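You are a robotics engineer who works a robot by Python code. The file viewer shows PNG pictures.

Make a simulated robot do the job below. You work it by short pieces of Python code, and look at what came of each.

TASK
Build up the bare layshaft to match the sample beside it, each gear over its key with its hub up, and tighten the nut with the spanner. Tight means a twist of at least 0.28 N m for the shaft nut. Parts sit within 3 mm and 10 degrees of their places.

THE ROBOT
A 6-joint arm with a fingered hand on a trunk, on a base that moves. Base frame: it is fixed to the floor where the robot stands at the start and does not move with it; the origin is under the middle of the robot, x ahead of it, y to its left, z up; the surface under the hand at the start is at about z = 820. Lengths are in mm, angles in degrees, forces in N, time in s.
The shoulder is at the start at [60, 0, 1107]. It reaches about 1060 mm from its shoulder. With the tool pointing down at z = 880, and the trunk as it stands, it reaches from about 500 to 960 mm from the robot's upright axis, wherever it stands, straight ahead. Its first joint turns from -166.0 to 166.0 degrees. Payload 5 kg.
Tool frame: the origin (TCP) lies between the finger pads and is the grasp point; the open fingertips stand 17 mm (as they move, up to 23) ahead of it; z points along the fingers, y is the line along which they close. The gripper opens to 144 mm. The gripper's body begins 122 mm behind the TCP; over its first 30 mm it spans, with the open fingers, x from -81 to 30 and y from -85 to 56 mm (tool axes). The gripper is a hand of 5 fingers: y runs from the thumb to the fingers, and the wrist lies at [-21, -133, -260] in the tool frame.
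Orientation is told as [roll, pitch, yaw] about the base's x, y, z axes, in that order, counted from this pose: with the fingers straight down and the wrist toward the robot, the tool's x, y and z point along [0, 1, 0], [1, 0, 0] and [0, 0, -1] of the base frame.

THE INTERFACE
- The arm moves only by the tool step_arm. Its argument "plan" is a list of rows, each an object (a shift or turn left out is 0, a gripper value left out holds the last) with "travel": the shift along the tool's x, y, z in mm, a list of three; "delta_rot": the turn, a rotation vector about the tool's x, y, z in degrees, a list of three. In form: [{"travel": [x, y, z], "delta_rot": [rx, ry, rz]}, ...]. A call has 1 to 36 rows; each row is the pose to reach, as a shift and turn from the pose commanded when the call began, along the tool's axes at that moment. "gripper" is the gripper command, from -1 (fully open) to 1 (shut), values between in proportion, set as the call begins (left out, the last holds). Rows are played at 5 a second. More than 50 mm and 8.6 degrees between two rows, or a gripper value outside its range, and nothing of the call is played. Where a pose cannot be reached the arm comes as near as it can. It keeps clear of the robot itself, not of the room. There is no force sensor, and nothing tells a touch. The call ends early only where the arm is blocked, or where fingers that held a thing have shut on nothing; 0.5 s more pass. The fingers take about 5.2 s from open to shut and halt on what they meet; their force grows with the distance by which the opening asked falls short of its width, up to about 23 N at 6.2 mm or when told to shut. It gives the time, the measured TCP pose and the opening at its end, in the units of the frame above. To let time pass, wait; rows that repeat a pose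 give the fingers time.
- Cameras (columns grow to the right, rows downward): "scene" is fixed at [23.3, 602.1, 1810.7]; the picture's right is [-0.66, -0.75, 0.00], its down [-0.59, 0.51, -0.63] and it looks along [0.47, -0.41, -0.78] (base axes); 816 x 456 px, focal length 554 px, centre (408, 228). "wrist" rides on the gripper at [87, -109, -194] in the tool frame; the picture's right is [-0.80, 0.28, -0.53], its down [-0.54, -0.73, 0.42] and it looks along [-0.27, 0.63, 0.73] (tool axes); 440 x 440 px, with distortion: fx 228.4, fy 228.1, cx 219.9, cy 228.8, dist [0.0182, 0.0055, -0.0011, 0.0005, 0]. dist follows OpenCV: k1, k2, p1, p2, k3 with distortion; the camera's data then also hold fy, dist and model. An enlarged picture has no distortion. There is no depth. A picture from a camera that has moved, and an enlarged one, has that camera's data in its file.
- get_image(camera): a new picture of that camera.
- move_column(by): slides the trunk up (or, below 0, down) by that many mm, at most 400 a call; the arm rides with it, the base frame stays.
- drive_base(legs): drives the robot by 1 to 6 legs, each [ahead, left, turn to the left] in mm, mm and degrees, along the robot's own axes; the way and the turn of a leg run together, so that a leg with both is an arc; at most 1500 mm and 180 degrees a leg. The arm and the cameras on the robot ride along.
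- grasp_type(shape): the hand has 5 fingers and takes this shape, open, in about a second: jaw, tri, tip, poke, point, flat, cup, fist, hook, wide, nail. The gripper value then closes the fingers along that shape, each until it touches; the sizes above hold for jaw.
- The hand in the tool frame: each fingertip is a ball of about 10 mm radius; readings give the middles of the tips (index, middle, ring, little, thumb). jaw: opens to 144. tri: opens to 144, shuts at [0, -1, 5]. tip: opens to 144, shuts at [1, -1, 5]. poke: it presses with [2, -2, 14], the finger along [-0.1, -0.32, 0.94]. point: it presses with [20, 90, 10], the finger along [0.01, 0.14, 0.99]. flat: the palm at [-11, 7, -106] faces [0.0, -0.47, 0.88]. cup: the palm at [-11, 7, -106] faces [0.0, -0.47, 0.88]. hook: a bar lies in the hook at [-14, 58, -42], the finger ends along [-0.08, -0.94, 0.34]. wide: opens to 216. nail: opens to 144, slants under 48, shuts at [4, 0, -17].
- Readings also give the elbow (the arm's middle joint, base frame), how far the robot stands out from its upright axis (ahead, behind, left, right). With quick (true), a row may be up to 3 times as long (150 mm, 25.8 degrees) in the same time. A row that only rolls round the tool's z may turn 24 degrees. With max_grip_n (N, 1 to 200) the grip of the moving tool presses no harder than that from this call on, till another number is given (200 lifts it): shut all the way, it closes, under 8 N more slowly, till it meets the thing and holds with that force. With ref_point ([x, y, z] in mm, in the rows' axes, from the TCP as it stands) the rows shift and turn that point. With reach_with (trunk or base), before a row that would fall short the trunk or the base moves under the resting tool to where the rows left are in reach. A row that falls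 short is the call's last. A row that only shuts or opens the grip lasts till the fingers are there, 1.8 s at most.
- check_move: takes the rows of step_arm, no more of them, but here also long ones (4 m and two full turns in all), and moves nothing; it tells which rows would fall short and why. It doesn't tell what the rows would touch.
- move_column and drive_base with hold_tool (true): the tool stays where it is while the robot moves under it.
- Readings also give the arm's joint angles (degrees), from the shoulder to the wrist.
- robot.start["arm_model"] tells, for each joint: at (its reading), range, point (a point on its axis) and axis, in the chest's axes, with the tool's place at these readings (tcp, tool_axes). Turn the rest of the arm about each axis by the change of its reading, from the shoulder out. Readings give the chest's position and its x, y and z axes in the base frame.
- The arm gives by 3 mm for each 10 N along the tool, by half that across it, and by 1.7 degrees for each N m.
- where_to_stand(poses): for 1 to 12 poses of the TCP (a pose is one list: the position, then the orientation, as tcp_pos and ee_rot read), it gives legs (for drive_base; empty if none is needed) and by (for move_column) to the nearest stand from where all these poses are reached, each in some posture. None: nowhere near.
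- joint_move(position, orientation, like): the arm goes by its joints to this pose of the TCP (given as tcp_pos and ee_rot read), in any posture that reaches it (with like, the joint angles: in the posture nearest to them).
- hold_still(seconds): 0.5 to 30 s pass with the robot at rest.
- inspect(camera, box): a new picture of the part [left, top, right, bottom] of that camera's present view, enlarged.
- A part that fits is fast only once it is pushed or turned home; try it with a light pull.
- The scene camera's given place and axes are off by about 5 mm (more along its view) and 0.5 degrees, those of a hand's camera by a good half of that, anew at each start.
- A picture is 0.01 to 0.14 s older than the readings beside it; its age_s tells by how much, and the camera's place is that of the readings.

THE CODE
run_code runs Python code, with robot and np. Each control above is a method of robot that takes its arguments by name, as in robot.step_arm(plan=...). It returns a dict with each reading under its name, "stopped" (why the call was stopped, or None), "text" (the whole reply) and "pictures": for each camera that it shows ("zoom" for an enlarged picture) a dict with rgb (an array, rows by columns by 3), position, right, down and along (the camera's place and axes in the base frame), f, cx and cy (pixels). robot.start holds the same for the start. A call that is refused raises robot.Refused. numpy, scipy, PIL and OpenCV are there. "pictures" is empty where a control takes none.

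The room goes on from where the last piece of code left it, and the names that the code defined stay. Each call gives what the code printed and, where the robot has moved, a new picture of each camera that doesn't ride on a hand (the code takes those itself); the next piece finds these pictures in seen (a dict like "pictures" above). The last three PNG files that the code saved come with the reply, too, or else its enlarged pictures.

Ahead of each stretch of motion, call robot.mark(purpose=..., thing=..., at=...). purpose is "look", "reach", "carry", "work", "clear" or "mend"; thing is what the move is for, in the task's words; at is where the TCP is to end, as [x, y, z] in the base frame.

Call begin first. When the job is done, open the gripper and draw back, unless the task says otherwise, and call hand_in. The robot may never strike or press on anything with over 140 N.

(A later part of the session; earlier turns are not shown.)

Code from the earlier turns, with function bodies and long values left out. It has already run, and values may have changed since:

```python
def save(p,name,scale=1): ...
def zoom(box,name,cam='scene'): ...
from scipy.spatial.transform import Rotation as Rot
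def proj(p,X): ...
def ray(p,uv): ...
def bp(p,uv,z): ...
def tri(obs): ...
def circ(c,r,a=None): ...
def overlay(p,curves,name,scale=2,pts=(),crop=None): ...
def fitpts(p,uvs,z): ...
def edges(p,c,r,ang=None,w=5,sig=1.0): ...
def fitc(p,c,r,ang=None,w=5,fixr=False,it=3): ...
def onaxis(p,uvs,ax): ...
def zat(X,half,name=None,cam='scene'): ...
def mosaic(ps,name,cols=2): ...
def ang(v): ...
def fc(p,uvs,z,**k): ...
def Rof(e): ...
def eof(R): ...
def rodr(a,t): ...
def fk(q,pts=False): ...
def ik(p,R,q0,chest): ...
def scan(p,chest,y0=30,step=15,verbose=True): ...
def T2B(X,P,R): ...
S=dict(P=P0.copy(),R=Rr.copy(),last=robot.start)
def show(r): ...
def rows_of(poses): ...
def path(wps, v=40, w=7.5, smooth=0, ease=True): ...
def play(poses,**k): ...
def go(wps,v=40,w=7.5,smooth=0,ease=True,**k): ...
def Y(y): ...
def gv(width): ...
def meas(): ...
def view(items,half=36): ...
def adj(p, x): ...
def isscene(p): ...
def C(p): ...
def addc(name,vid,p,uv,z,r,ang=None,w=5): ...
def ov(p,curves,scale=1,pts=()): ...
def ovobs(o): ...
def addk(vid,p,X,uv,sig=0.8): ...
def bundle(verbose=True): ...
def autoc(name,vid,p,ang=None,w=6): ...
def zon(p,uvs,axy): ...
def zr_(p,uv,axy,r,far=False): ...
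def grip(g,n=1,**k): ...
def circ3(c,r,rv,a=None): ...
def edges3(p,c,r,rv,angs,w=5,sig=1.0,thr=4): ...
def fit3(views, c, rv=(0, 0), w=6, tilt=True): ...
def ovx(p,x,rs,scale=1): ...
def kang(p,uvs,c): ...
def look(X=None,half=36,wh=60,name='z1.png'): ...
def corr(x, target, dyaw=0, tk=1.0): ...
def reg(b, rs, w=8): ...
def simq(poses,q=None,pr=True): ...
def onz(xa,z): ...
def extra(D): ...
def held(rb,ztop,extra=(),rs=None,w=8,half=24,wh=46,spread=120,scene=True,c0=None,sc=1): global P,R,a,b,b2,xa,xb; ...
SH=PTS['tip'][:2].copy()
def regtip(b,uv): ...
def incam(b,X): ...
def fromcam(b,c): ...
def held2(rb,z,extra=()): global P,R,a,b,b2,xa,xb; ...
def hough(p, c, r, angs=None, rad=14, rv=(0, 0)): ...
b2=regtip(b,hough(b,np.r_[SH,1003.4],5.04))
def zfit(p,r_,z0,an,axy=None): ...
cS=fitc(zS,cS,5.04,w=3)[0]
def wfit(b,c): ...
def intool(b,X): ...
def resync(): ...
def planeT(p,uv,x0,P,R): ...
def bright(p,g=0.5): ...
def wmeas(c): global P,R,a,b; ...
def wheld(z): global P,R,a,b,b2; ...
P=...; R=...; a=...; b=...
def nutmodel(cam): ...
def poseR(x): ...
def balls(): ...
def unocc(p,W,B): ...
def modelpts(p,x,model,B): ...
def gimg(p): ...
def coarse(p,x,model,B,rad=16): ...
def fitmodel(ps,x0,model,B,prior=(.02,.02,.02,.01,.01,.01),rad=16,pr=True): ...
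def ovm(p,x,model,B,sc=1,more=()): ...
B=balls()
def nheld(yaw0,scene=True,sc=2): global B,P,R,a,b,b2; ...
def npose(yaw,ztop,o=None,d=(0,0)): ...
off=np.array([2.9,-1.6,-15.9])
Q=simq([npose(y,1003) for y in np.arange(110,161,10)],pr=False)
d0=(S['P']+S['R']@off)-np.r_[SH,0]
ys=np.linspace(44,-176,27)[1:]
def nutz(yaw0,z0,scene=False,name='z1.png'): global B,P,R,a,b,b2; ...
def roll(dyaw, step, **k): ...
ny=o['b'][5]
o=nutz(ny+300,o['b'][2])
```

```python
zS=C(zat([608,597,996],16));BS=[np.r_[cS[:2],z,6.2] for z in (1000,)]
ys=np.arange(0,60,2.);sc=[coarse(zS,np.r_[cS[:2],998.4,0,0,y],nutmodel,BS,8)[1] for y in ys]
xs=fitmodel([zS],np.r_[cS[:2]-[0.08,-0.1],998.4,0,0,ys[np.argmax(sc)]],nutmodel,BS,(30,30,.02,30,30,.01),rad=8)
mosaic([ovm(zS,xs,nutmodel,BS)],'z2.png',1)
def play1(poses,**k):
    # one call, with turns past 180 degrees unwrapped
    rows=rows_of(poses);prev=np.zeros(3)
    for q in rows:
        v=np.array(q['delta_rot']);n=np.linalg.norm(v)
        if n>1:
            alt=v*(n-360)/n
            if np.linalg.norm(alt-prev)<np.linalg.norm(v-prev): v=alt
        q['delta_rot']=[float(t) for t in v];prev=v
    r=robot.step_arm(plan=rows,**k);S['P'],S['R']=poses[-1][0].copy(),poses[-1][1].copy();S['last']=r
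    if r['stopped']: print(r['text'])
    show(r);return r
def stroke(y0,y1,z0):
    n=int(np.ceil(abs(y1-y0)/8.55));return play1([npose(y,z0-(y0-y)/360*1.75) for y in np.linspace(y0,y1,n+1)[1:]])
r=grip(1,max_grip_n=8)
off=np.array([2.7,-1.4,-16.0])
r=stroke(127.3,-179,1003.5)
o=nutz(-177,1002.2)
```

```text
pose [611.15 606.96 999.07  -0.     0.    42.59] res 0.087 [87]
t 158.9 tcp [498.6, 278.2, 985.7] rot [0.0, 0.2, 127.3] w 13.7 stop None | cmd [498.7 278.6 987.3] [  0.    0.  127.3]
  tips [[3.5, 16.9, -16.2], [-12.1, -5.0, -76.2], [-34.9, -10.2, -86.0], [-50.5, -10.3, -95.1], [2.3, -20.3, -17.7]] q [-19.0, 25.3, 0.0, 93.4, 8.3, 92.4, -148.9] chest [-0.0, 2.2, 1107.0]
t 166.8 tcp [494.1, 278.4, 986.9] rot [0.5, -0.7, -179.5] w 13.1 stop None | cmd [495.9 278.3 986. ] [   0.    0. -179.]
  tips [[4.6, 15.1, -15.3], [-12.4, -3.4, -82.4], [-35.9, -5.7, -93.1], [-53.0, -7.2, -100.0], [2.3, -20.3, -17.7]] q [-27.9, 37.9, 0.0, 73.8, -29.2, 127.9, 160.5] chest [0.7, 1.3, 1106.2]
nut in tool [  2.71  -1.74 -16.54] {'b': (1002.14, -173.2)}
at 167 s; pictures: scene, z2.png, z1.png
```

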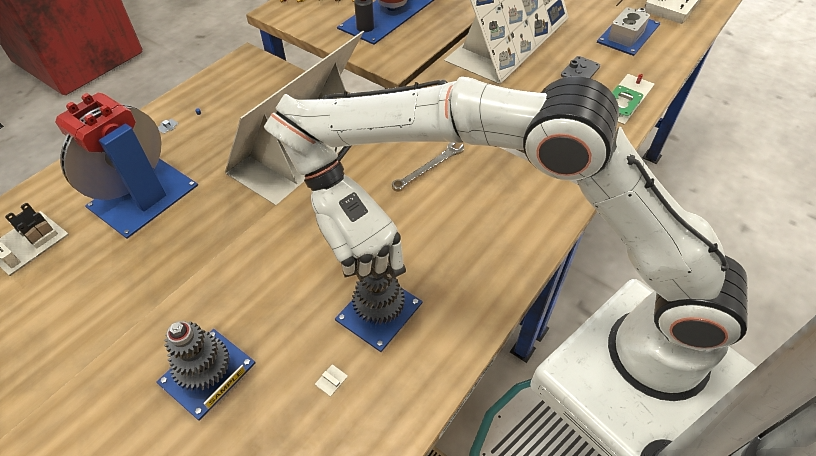

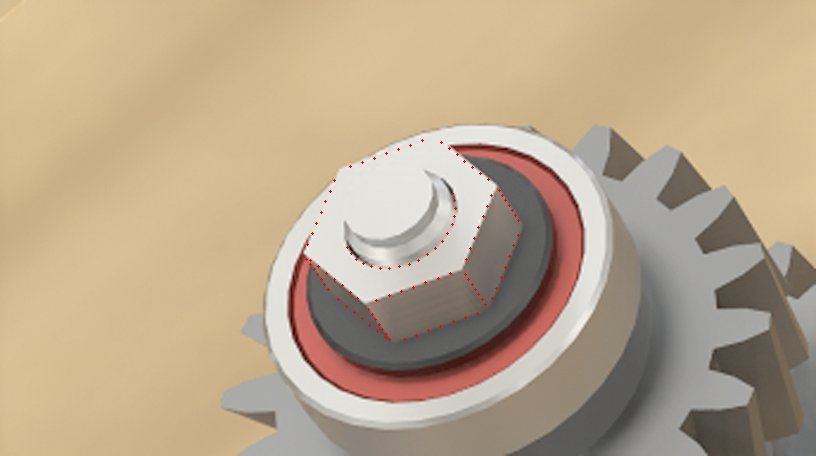

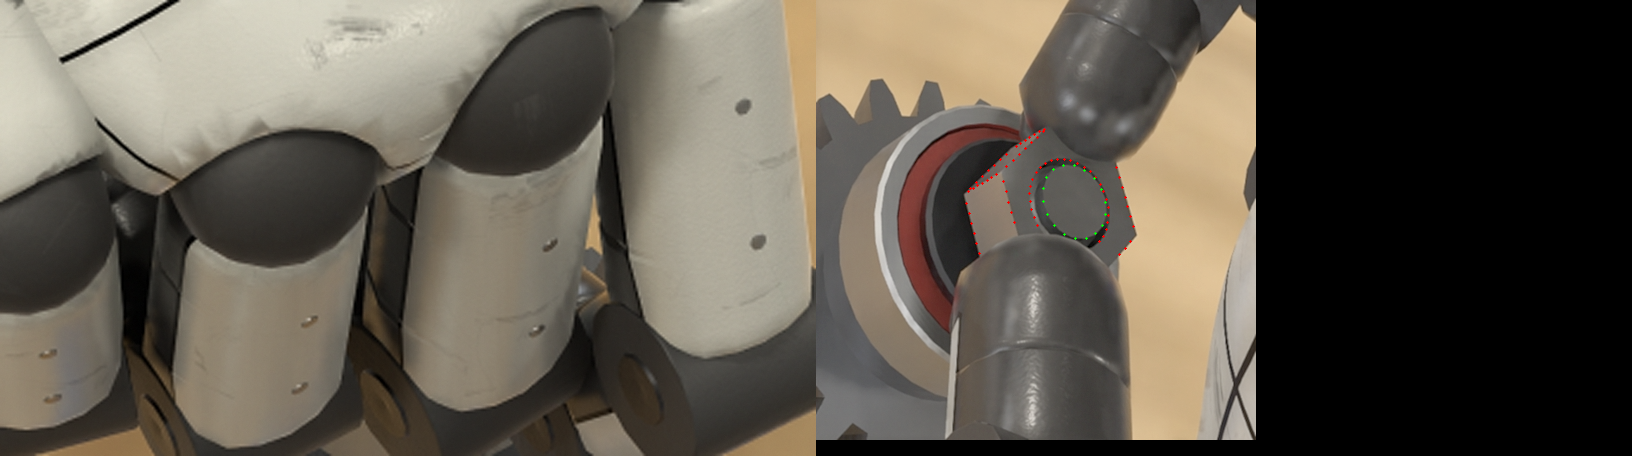

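```python
r=grip(gv(30))
ny=o['b'][5]
r=roll(ny+300+179,21)
o=nutz(ny+300,o['b'][2],name='z2.png'); y0=ny+300
if abs(o['b'][5]-y0)<8:
    r=grip(1,max_grip_n=8)
    r=stroke(y0,-179,1002.1)
    o=nutz(-175,1000.7)
```

```text
t 168.6 tcp [496.2, 276.5, 985.4] rot [0.2, -0.3, -179.3] w 29.8 stop None | cmd [495.9 278.3 986. ] [   0.    0. -179.]
  tips [[3.3, 24.8, -14.9], [-11.8, -4.7, -66.9], [-35.6, -10.6, -78.5], [-51.3, -11.6, -87.5], [3.1, -26.3, -17.8]] q [-27.8, 37.6, 0.0, 74.3, -28.9, 127.2, 160.3] chest [0.5, 1.1, 1106.2]
t 174.1 tcp [498.3, 276.1, 985.7] rot [0.1, 0.1, 126.4] w 29.6 stop None | cmd [498.6 278.3 986. ] [  0.    0.  126.8]
  tips [[3.3, 24.8, -14.9], [-11.8, -4.7, -66.9], [-35.1, -9.6, -78.3], [-50.8, -12.2, -87.1], [3.1, -26.3, -17.8]] q [-18.8, 25.0, 0.0, 93.8, 8.7, 91.9, -148.5] chest [0.4, 0.8, 1106.2]
nut in tool [  1.     0.29 -16.28] {'b': (1002.28, 127.1)}
t 175.8 tcp [498.0, 276.6, 985.6] rot [0.1, 0.2, 126.4] w 13.9 stop None | cmd [498.6 278.3 986. ] [  0.    0.  126.8]
  tips [[3.5, 16.6, -16.1], [-12.7, -4.5, -75.2], [-35.3, -10.7, -86.2], [-50.3, -10.7, -93.9], [3.2, -18.3, -18.6]] q [-18.9, 25.0, 0.0, 93.9, 8.7, 91.8, -148.3] chest [0.3, 1.0, 1106.2]
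t 183.7 tcp [494.6, 278.2, 985.4] rot [0.7, -0.3, -179.4] w 12.1 stop None | cmd [495.9 278.3 984.6] [   0.    0. -179.]
  tips [[5.2, 14.5, -14.9], [-11.9, -3.1, -84.0], [-35.9, -5.3, -93.3], [-52.4, -8.1, -99.9], [1.5, -21.0, -18.3]] q [-28.1, 37.8, 0.0, 74.0, -29.3, 127.6, 160.8] chest [0.6, 1.2, 1106.2]
nut in tool [  2.39  -2.34 -14.91] {'b': (1000.68, -171.8)}
at 184 s; pictures: scene, z2.png, z1.png
```

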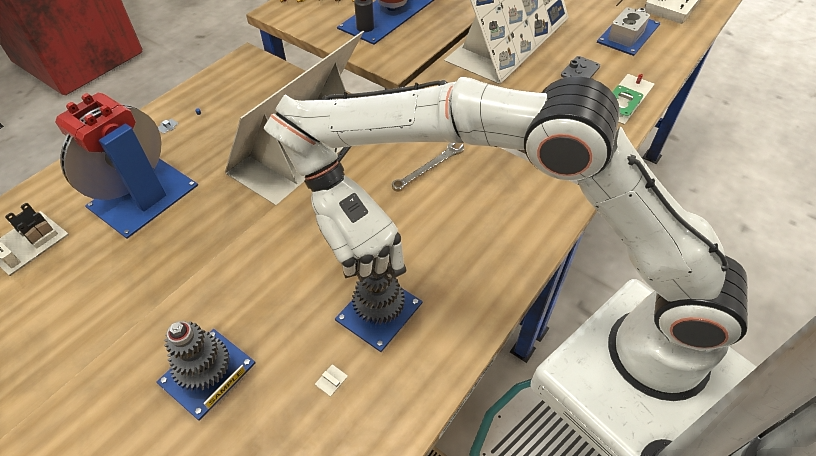

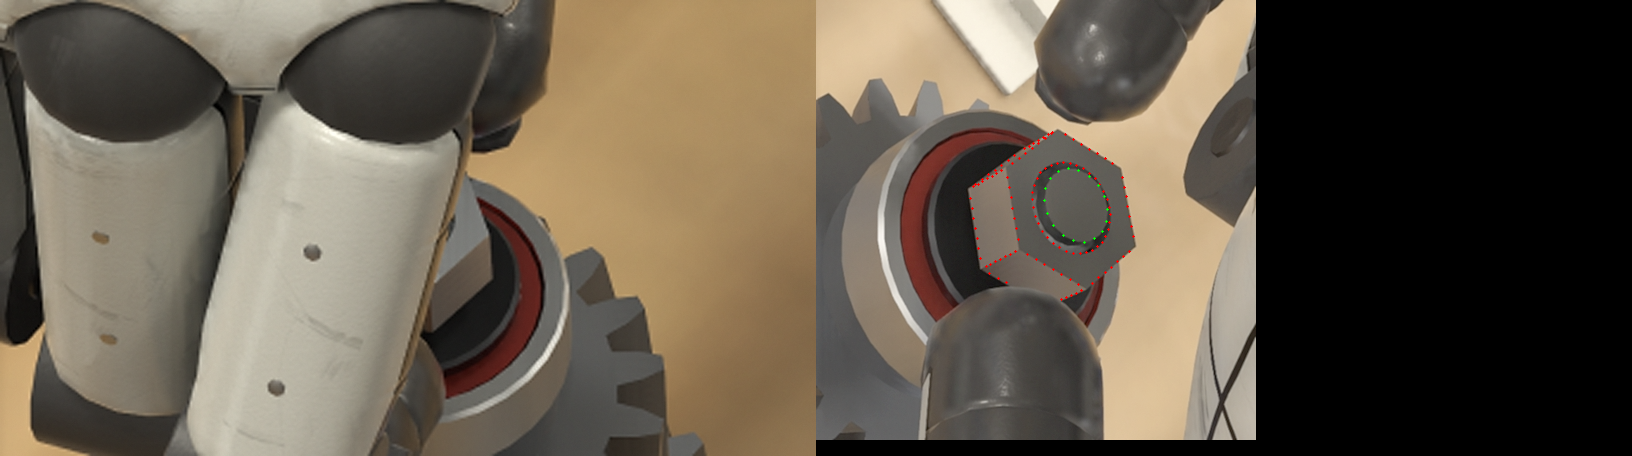

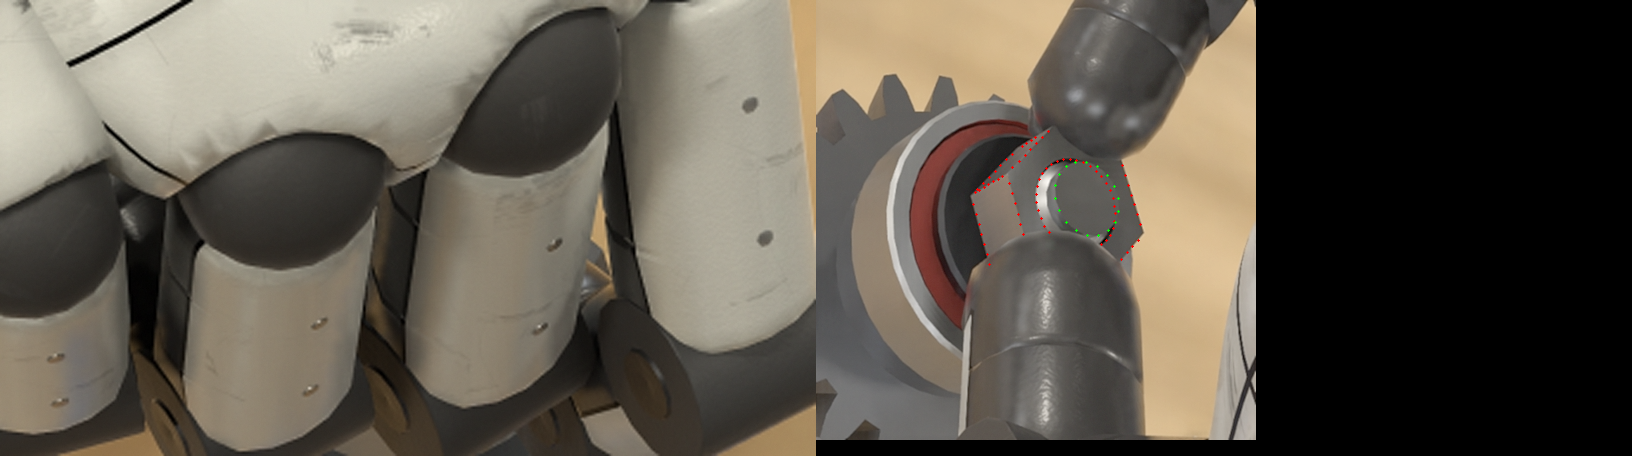

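```python
r=grip(gv(30))
ny=o['b'][5]
r=roll(ny+300+179,21)
o=nutz(ny+300,o['b'][2],name='z2.png'); y0=ny+300
def flat(y0,y1,z):
    n=int(np.ceil(abs(y1-y0)/8.55));return play1([npose(y,z) for y in np.linspace(y0,y1,n+1)[1:]])
if abs(o['b'][5]-y0)<8:
    r=grip(1,max_grip_n=8)
    r=flat(y0,-100,1000.7)
    o=nutz(-95,999.6)
```

```text
t 185.3 tcp [494.7, 277.0, 984.9] rot [0.3, -0.1, -179.0] w 30.3 stop None | cmd [495.9 278.3 984.6] [   0.    0. -179.]
  tips [[2.9, 24.7, -14.7], [-12.7, -5.9, -67.2], [-34.3, -10.2, -80.6], [-52.1, -12.5, -88.2], [2.6, -26.6, -18.1]] q [-27.9, 37.4, 0.0, 74.6, -28.9, 126.7, 160.6] chest [0.5, 1.1, 1106.2]
t 190.4 tcp [498.4, 276.9, 984.5] rot [-0.1, -0.1, 128.2] w 30.3 stop None | cmd [498.6 278.4 984.6] [  0.    0.  128.2]
  tips [[2.9, 24.7, -14.7], [-12.0, -5.2, -66.1], [-34.7, -9.8, -78.8], [-50.8, -12.2, -88.2], [2.6, -26.6, -18.1]] q [-19.0, 25.6, 0.0, 93.2, 7.9, 92.9, -150.1] chest [0.4, 0.8, 1106.2]
nut in tool [  1.76  -1.12 -17.7 ] {'b': (1002.87, 127.8)}
t 192.2 tcp [497.9, 277.2, 984.4] rot [0.1, 0.0, 128.1] w 13.2 stop None | cmd [498.6 278.4 984.6] [  0.    0.  128.2]
  tips [[3.5, 15.4, -15.5], [-12.6, -6.1, -75.8], [-34.9, -10.1, -86.8], [-50.4, -10.5, -94.9], [3.2, -18.5, -18.1]] q [-19.0, 25.6, 0.0, 93.2, 7.8, 92.9, -149.7] chest [0.3, 1.0, 1106.2]
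t 198.3 tcp [491.5, 273.6, 986.9] rot [0.0, -0.2, -100.4] w 13.8 stop None | cmd [494.4 274.7 984.7] [   0.    0. -100.]
  tips [[4.0, 14.4, -17.3], [-11.6, -2.5, -83.0], [-37.0, -5.7, -92.5], [-53.0, -7.5, -100.0], [2.1, -20.2, -18.0]] q [-43.2, 29.9, 0.0, 86.4, -59.9, 116.2, 109.0] chest [0.4, 1.5, 1106.9]
nut in tool [  4.14  -3.08 -13.99] {'b': (999.71, -91.6)}
at 198 s; pictures: scene, z2.png, z1.png
```

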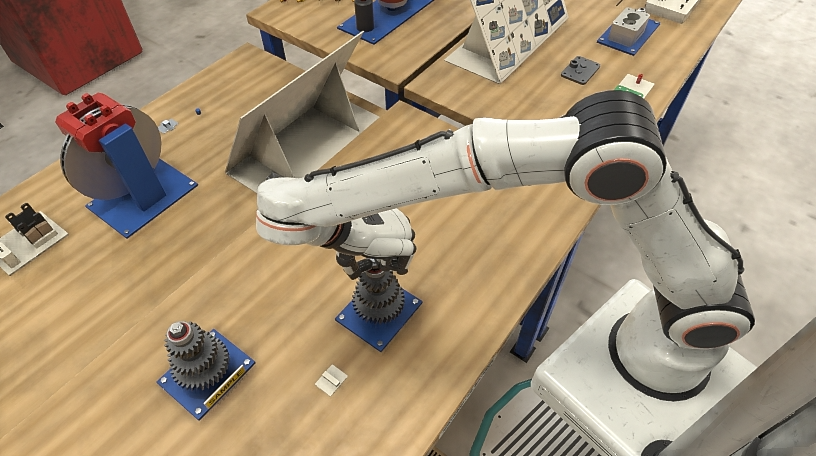

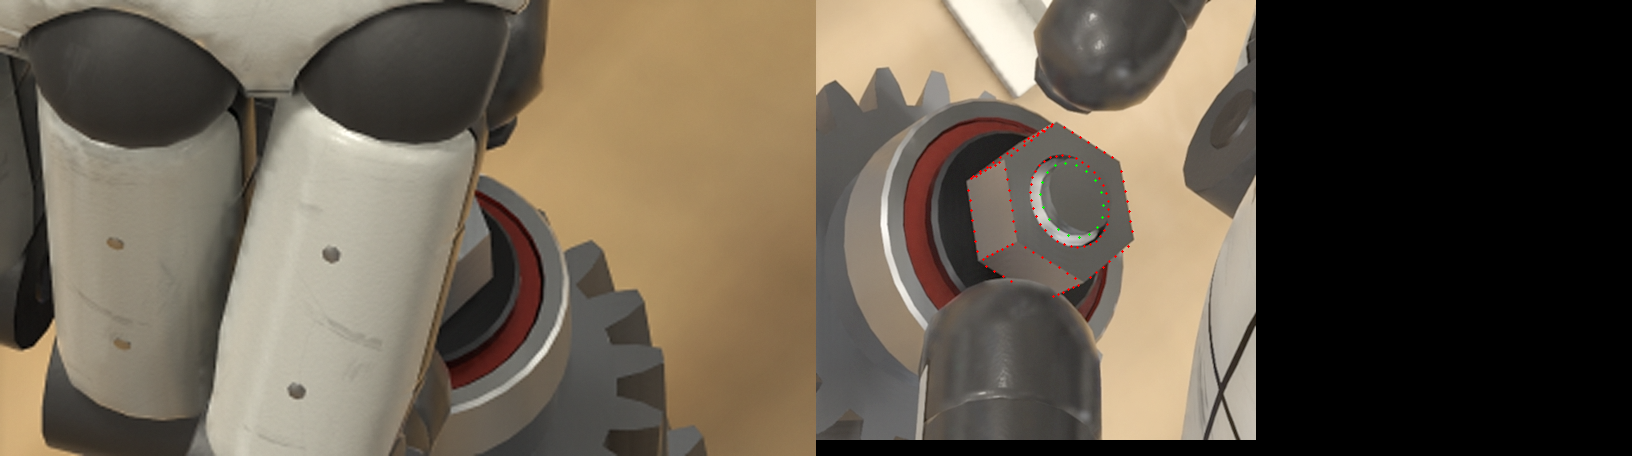

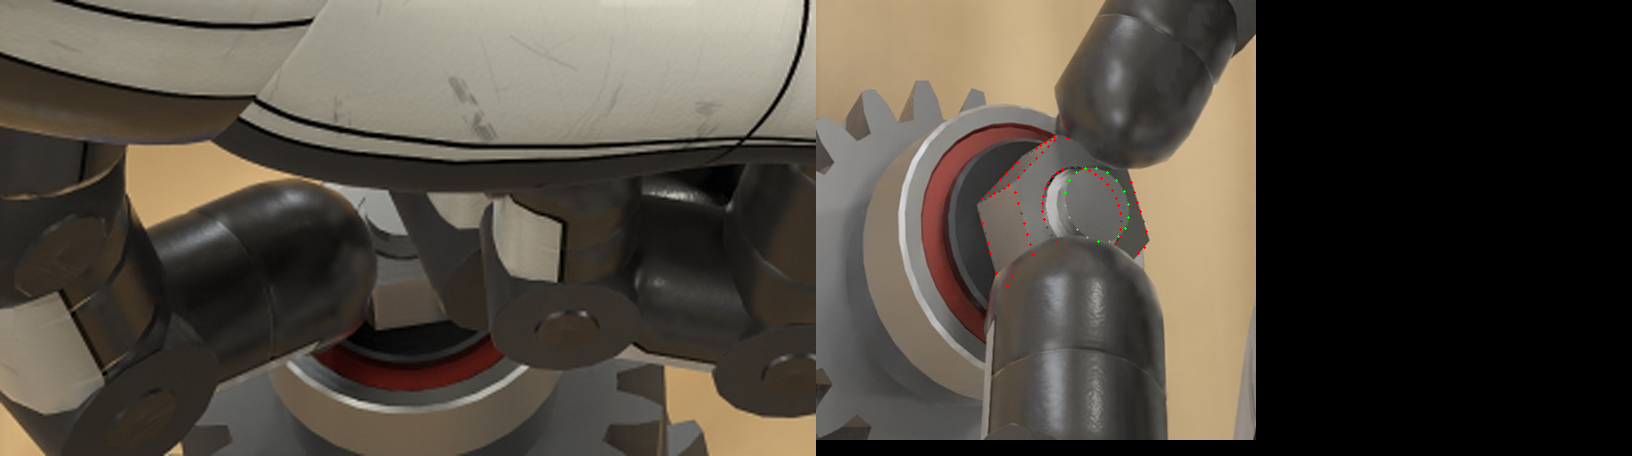

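```python
r=flat(-100,-142,1000.5)
o=nutz(-122,999.5,name='z2.png'); lag=o['b'][5]+142; print('lag',lag)
if 0<lag<13:
    r=flat(-142,-184,1000.4)
    o=nutz(-164,999.3); print('lag',o['b'][5]+184)
```

```text
t 199.8 tcp [492.4, 276.8, 984.9] rot [0.1, -0.2, -141.9] w 13.0 stop None | cmd [494.5 276.9 984.5] [   0.    0. -142.]
  tips [[4.3, 14.9, -15.6], [-11.6, -2.5, -83.0], [-37.0, -5.7, -92.5], [-53.0, -7.5, -100.0], [0.5, -19.5, -18.3]] q [-35.6, 37.8, 0.0, 73.8, -51.0, 133.5, 128.4] chest [0.7, 1.6, 1106.9]
nut in tool [  3.36  -3.02 -13.85] {'b': (999.51, -129.7)}
lag 12.325074997791091
t 201.3 tcp [493.6, 279.3, 985.4] rot [0.4, -0.2, 175.6] w 13.3 stop None | cmd [496.1 278.4 984.4] [  0.   0. 176.]
  tips [[4.3, 14.9, -15.6], [-11.6, -2.5, -83.0], [-37.0, -5.7, -92.5], [-53.0, -7.5, -100.0], [1.6, -19.7, -17.8]] q [-27.0, 36.9, 0.0, 75.4, -25.3, 124.8, 165.7] chest [1.7, 1.0, 1106.0]
nut in tool [  2.85  -2.61 -13.6 ] {'b': (999.24, -176.8)}
lag 7.24830211626184
at 201 s; pictures: scene, z2.png, z1.png
```

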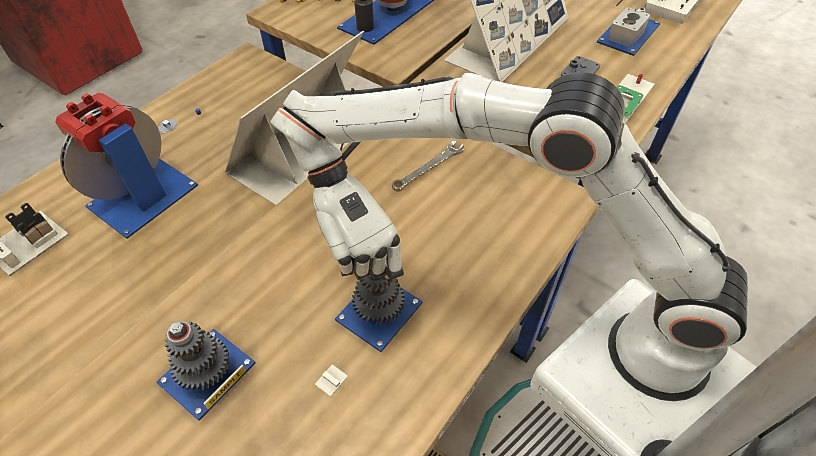

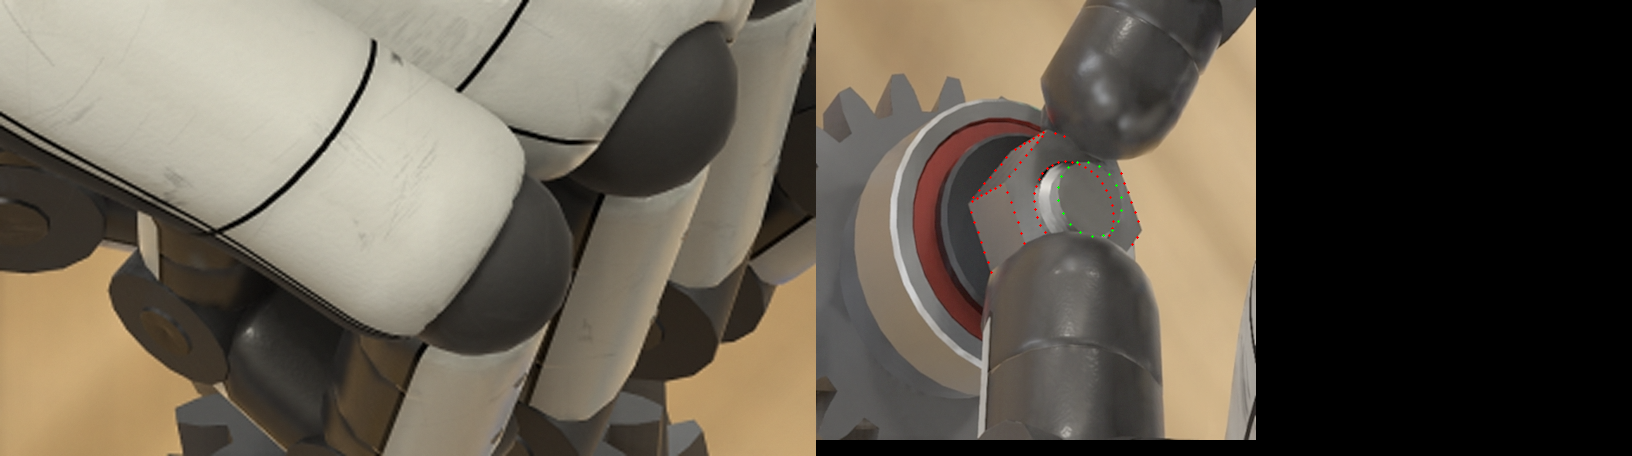

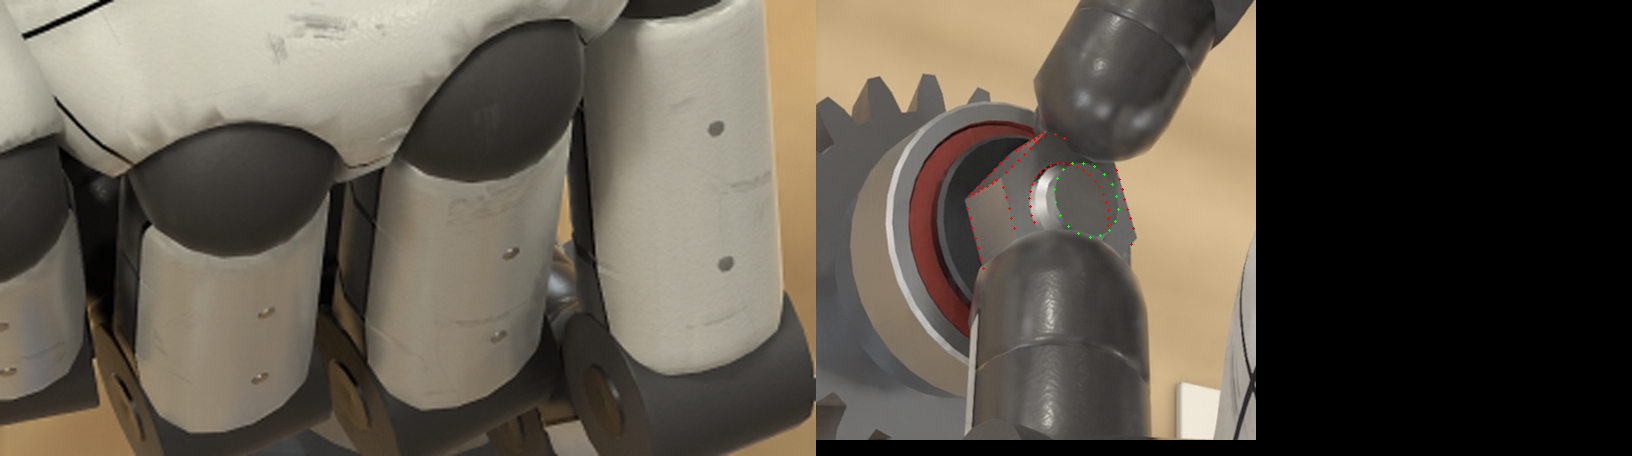

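```python
r=grip(gv(30))
r=roll(63.2+184,21)
def nuta(yaw0,z0=999.2,name='z1.png',B_=None,span=30):
    global a
    a=C(zat(np.r_[SH-[0,9],996],16)); B=(balls() if B_ is None else B_)+[np.r_[SH,1000,6.2]]
    ys=yaw0+np.arange(-span,span,2.); sc=[coarse(a,np.r_[SH,z0,0,0,y],nutmodel,B,4)[1] for y in ys]
    x=fitmodel([a],np.r_[SH,z0,0,0,ys[int(np.argmax(sc))]],nutmodel,B,(30,30,.02,30,30,.01),rad=4)
    if name: mosaic([ovm(a,x,nutmodel,B)],name,1)
    return x
x=nuta(63,name='z2.png')
if abs(x[5]-63.2)<8:
    r=grip(1,max_grip_n=7)
    r=flat(63.2,4,1000.4)
    x=nuta(24)
    o=nutz(24,999.1,name='z3.png')
```

```text
t 203.0 tcp [495.7, 276.9, 984.7] rot [0.1, 0.1, 175.8] w 30.3 stop None | cmd [496.1 278.4 984.4] [  0.   0. 176.]
  tips [[2.9, 24.8, -16.0], [-13.5, -5.2, -66.5], [-34.8, -10.8, -80.4], [-51.7, -11.8, -89.3], [3.1, -25.6, -18.2]] q [-26.8, 36.7, 0.0, 75.8, -24.9, 124.1, 165.6] chest [1.6, 0.5, 1106.0]
t 207.3 tcp [500.6, 275.0, 986.6] rot [-0.4, 0.0, 63.3] w 30.2 stop None | cmd [500.4 275.6 984.4] [ 0.   0.  63.2]
  tips [[2.9, 24.8, -16.0], [-13.5, -5.2, -66.5], [-35.6, -9.9, -77.9], [-52.4, -11.9, -87.7], [3.1, -25.6, -18.2]] q [-20.2, 4.5, 0.0, 121.5, 36.5, 39.4, -88.2] chest [0.9, 2.0, 1106.7]
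pose [497.31 275.6  999.4    0.    -0.    63.18] res 0.063 [107]
t 209.0 tcp [500.8, 275.1, 986.3] rot [0.1, 0.0, 63.1] w 14.2 stop None | cmd [500.4 275.6 984.4] [ 0.   0.  63.2]
  tips [[3.4, 16.4, -16.2], [-12.2, -6.0, -75.5], [-35.1, -9.8, -84.6], [-50.6, -11.8, -94.7], [3.2, -18.0, -19.1]] q [-20.0, 4.8, 0.0, 121.3, 36.6, 40.0, -88.5] chest [1.0, 2.2, 1106.7]
t 211.1 tcp [498.2, 271.2, 987.5] rot [0.1, -0.1, 3.7] w 13.8 stop None | cmd [498.9 273.  984.4] [0. 0. 4.]
  tips [[4.0, 16.1, -16.0], [-11.6, -3.0, -82.7], [-33.9, -6.5, -93.6], [-53.1, -8.2, -100.3], [3.2, -18.0, -19.1]] q [-38.2, -0.5, 0.0, 127.3, -53.5, 33.3, 61.6] chest [0.7, 2.5, 1106.7]
pose [497.31 275.6  999.29   0.    -0.     6.81] res 0.062 [38]
nut in tool [  4.15  -0.82 -13.66] {'b': (999.01, 6.8)}
at 211 s; pictures: scene, z2.png, z1.png, z3.png
```

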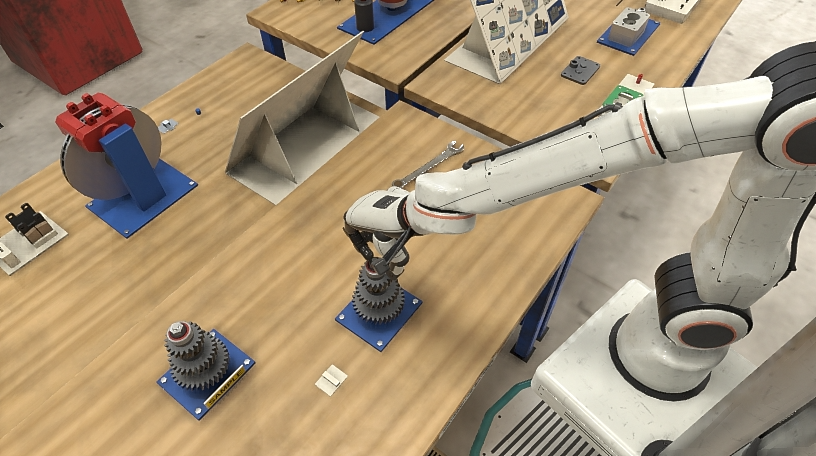

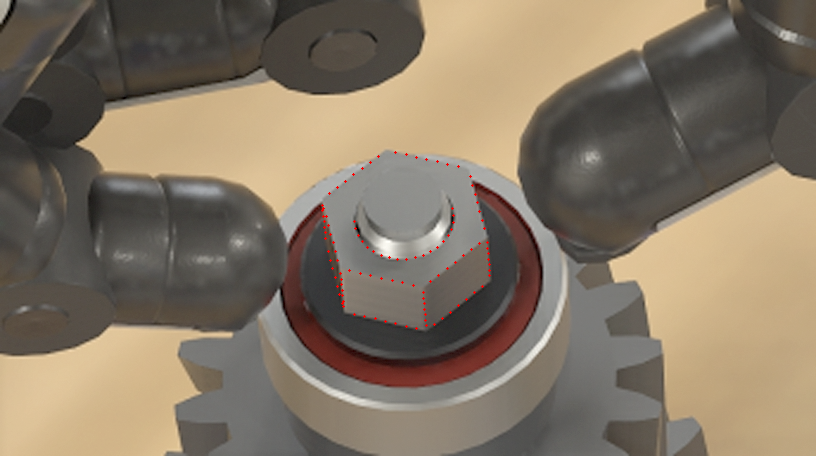

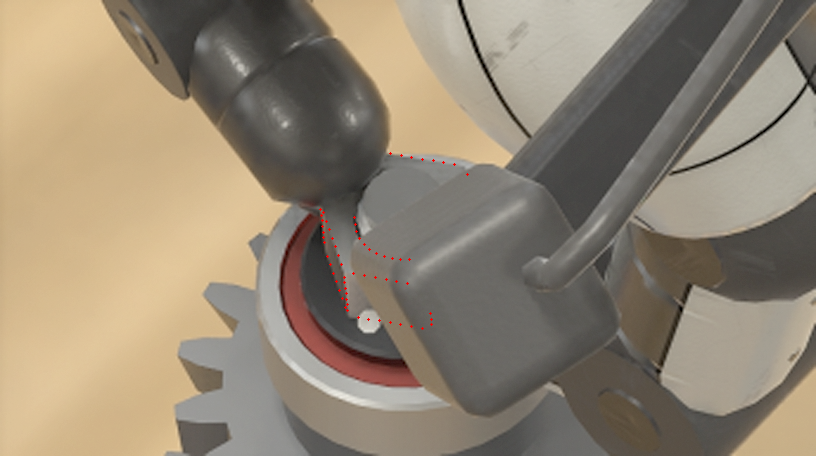

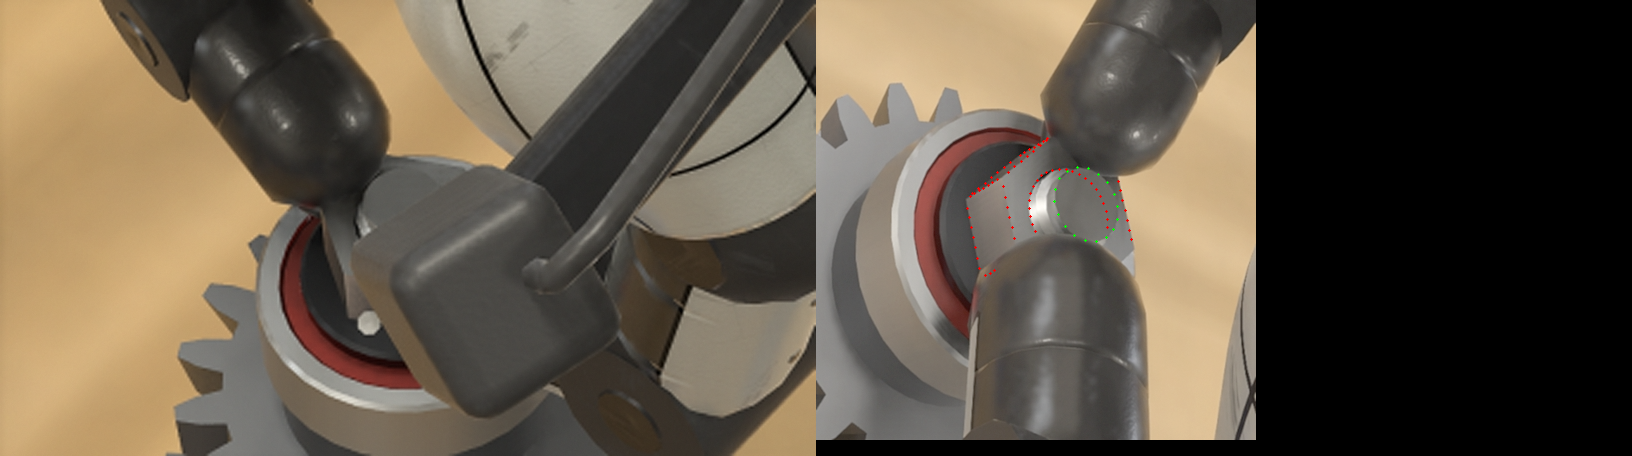

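```python
r=flat(4,-24,1000.2)
o=nutz(-10,998.9)
```

```text
t 212.4 tcp [495.8, 271.0, 984.9] rot [0.0, -0.2, -24.3] w 13.7 stop None | cmd [497.5 272.6 984.2] [  0.   0. -24.]
  tips [[4.0, 16.1, -16.0], [-11.6, -3.0, -82.7], [-33.9, -6.5, -93.6], [-53.1, -8.2, -100.3], [3.4, -18.5, -18.7]] q [-45.1, 6.0, 0.0, 119.9, -63.2, 58.7, 83.8] chest [0.7, 2.5, 1106.7]
nut in tool [  4.92  -1.85 -14.38] {'b': (998.92, -19.6)}
at 212 s; pictures: scene, z1.png
```

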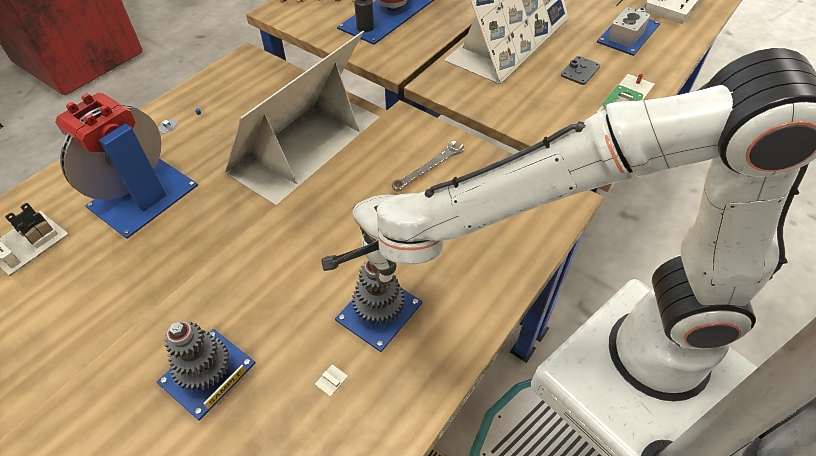

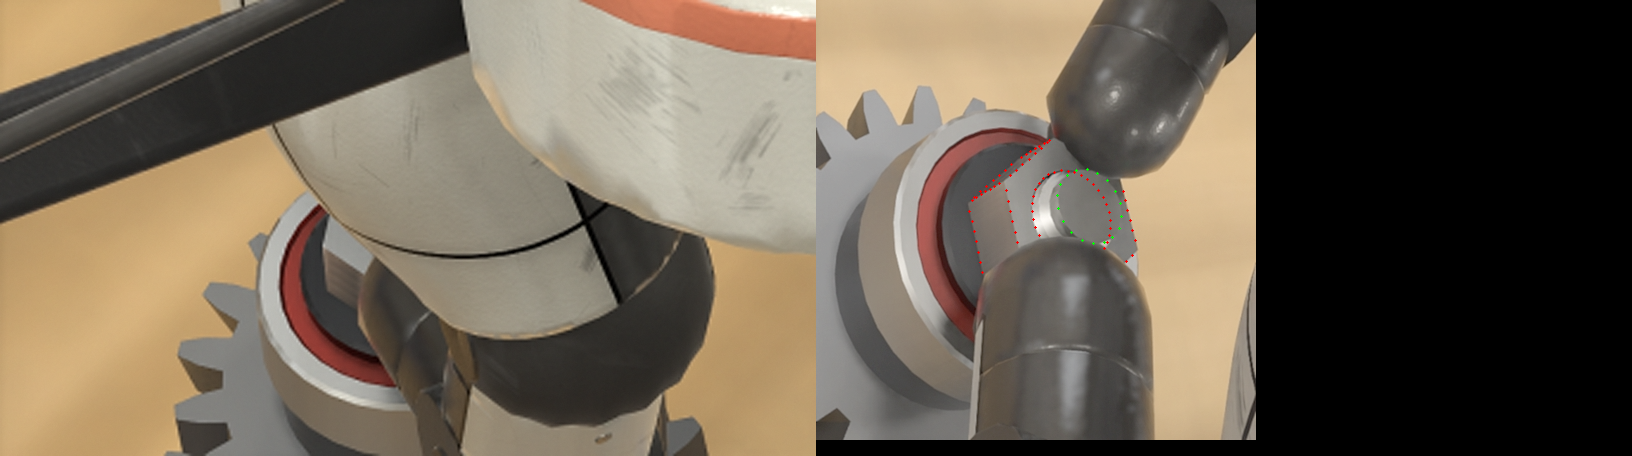

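```python
r=flat(-24,-50,1000.2)
o=nutz(-35,998.8); lag=o['b'][5]+50; print('lag',lag); hy=-50
if 0<lag<10:
    r=flat(-50,-75,1000.2)
    o=nutz(-60,998.7,name='z2.png'); lag=o['b'][5]+75; print('lag',lag); hy=-75
```

```text
t 213.5 tcp [494.6, 271.2, 986.0] rot [0.4, -0.1, -50.0] w 13.7 stop None | cmd [496.1 272.8 984.2] [  0.   0. -50.]
  tips [[4.0, 15.1, -15.8], [-11.6, -3.0, -82.7], [-33.9, -6.5, -93.6], [-53.1, -8.2, -100.3], [2.8, -19.1, -18.4]] q [-47.2, 13.9, 0.0, 109.6, -63.0, 79.9, 94.2] chest [1.5, 0.3, 1105.9]
nut in tool [  5.1   -2.6  -13.73] {'b': (998.8, -44.0)}
lag 6.008830485496169
t 214.4 tcp [493.2, 271.7, 986.3] rot [0.1, -0.3, -75.1] w 13.8 stop None | cmd [495.1 273.5 984.2] [  0.   0. -75.]
  tips [[3.8, 15.1, -16.9], [-11.6, -3.0, -82.7], [-33.9, -6.5, -93.6], [-53.1, -8.2, -100.3], [3.3, -19.5, -18.5]] q [-46.4, 22.4, 0.0, 97.7, -61.9, 99.3, 101.7] chest [1.5, 0.3, 1106.0]
nut in tool [  4.71  -2.51 -13.  ] {'b': (998.69, -66.2)}
lag 8.831305111517636
at 214 s; pictures: scene, z1.png, z2.png
```

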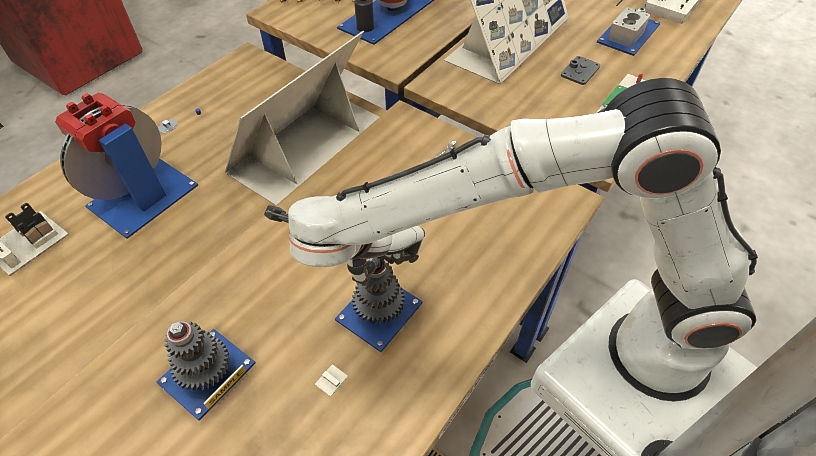

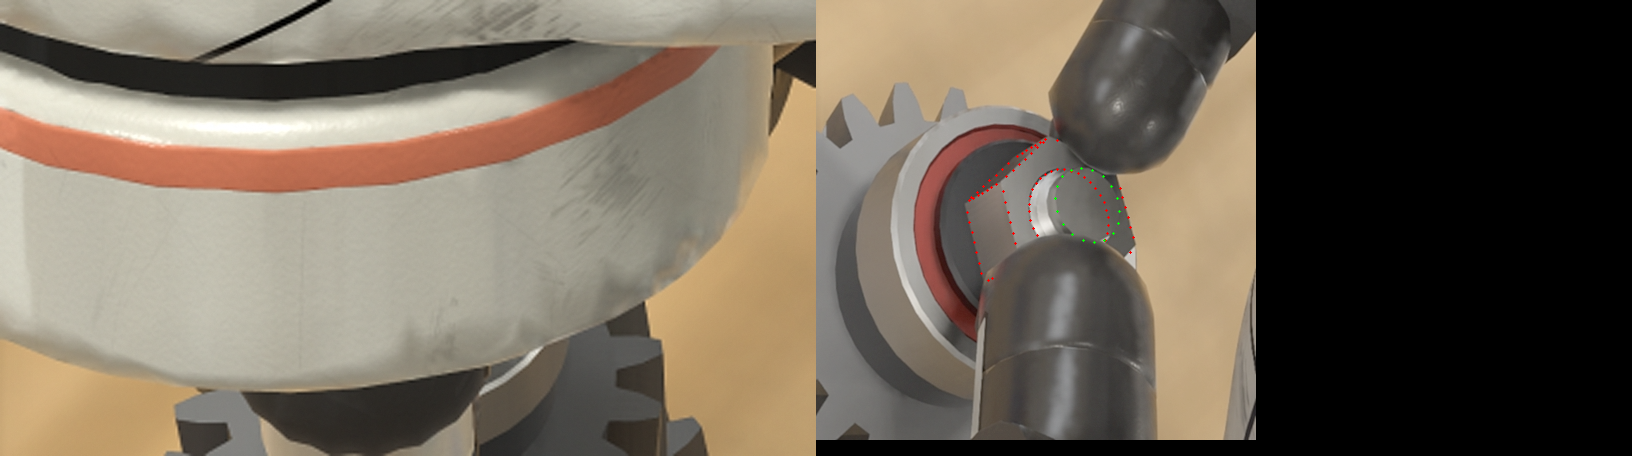

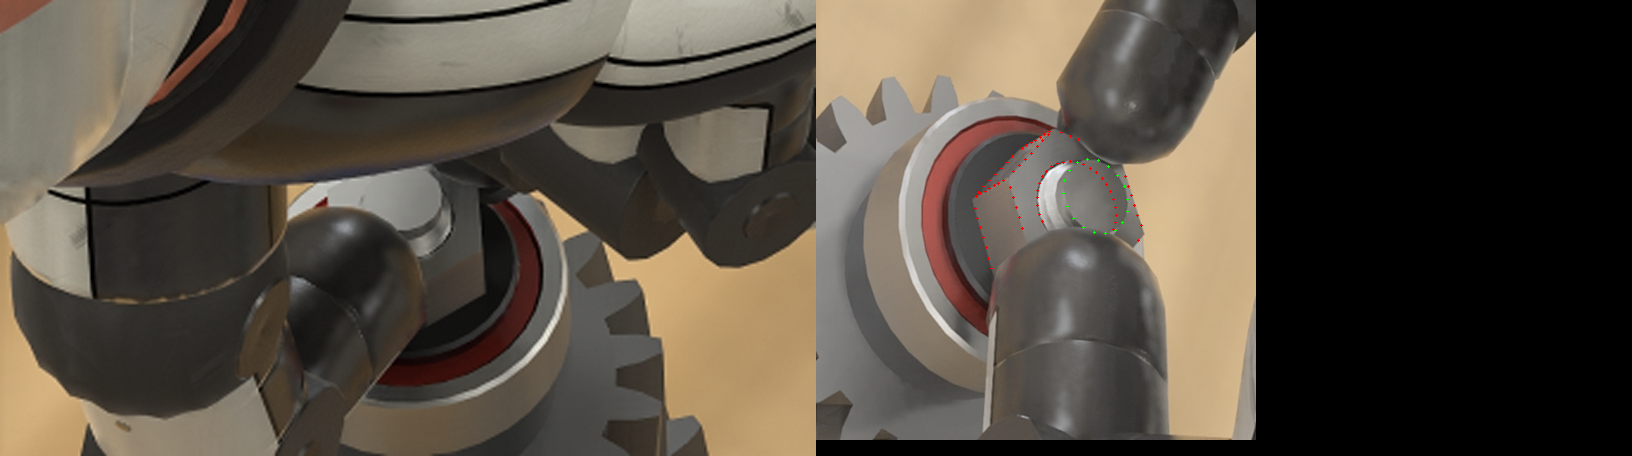

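```python
for i,ny_ in enumerate((-110,-146,-182)):
    r=flat(hy,ny_,999.8-0.2*i); hy=ny_
    o=nutz(hy+22,998.55-0.17*i,name='z%d.png'%(i+1)); lag=o['b'][5]-hy; print('lag',lag)
    if not 2<lag<14.5: break
```

```text
t 215.6 tcp [491.5, 275.5, 986.2] rot [0.0, -0.1, -109.9] w 13.6 stop None | cmd [494.3 275.2 983.8] [   0.    0. -110.]
  tips [[3.8, 15.1, -16.9], [-11.6, -3.0, -82.7], [-33.9, -6.5, -93.6], [-53.1, -8.2, -100.3], [2.5, -19.8, -17.5]] q [-41.7, 32.4, 0.0, 82.6, -58.7, 121.7, 112.4] chest [1.7, 0.4, 1106.0]
nut in tool [  4.02  -2.35 -12.66] {'b': (998.5, -100.5)}
lag 9.485143306777005
t 217.0 tcp [492.6, 277.4, 985.7] rot [0.3, 0.0, -146.2] w 14.4 stop None | cmd [494.6 277.1 983.6] [   0.    0. -146.]
  tips [[3.8, 15.1, -16.9], [-11.6, -3.0, -82.7], [-33.9, -6.5, -93.6], [-53.1, -8.2, -100.3], [1.8, -20.2, -18.9]] q [-34.8, 38.1, 0.0, 73.4, -48.9, 133.4, 131.8] chest [1.7, 0.5, 1106.0]
nut in tool [  3.44  -3.12 -13.93] {'b': (998.38, -138.1)}
lag 7.864561291997575
t 218.4 tcp [494.6, 277.5, 984.9] rot [0.2, -0.2, 177.8] w 13.9 stop None | cmd [496.  278.3 983.4] [  0.   0. 178.]
  tips [[5.1, 15.2, -15.0], [-11.6, -3.0, -82.7], [-33.9, -6.5, -93.6], [-53.1, -8.2, -100.3], [2.2, -18.7, -19.5]] q [-27.3, 37.3, 0.0, 74.8, -26.8, 125.8, 163.4] chest [2.0, 0.1, 1105.9]
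nut in tool [  1.71  -1.34 -12.18] {'b': (998.11, -175.5)}
lag 6.48773136414772
at 218 s; pictures: scene, z1.png, z2.png, z3.png
```

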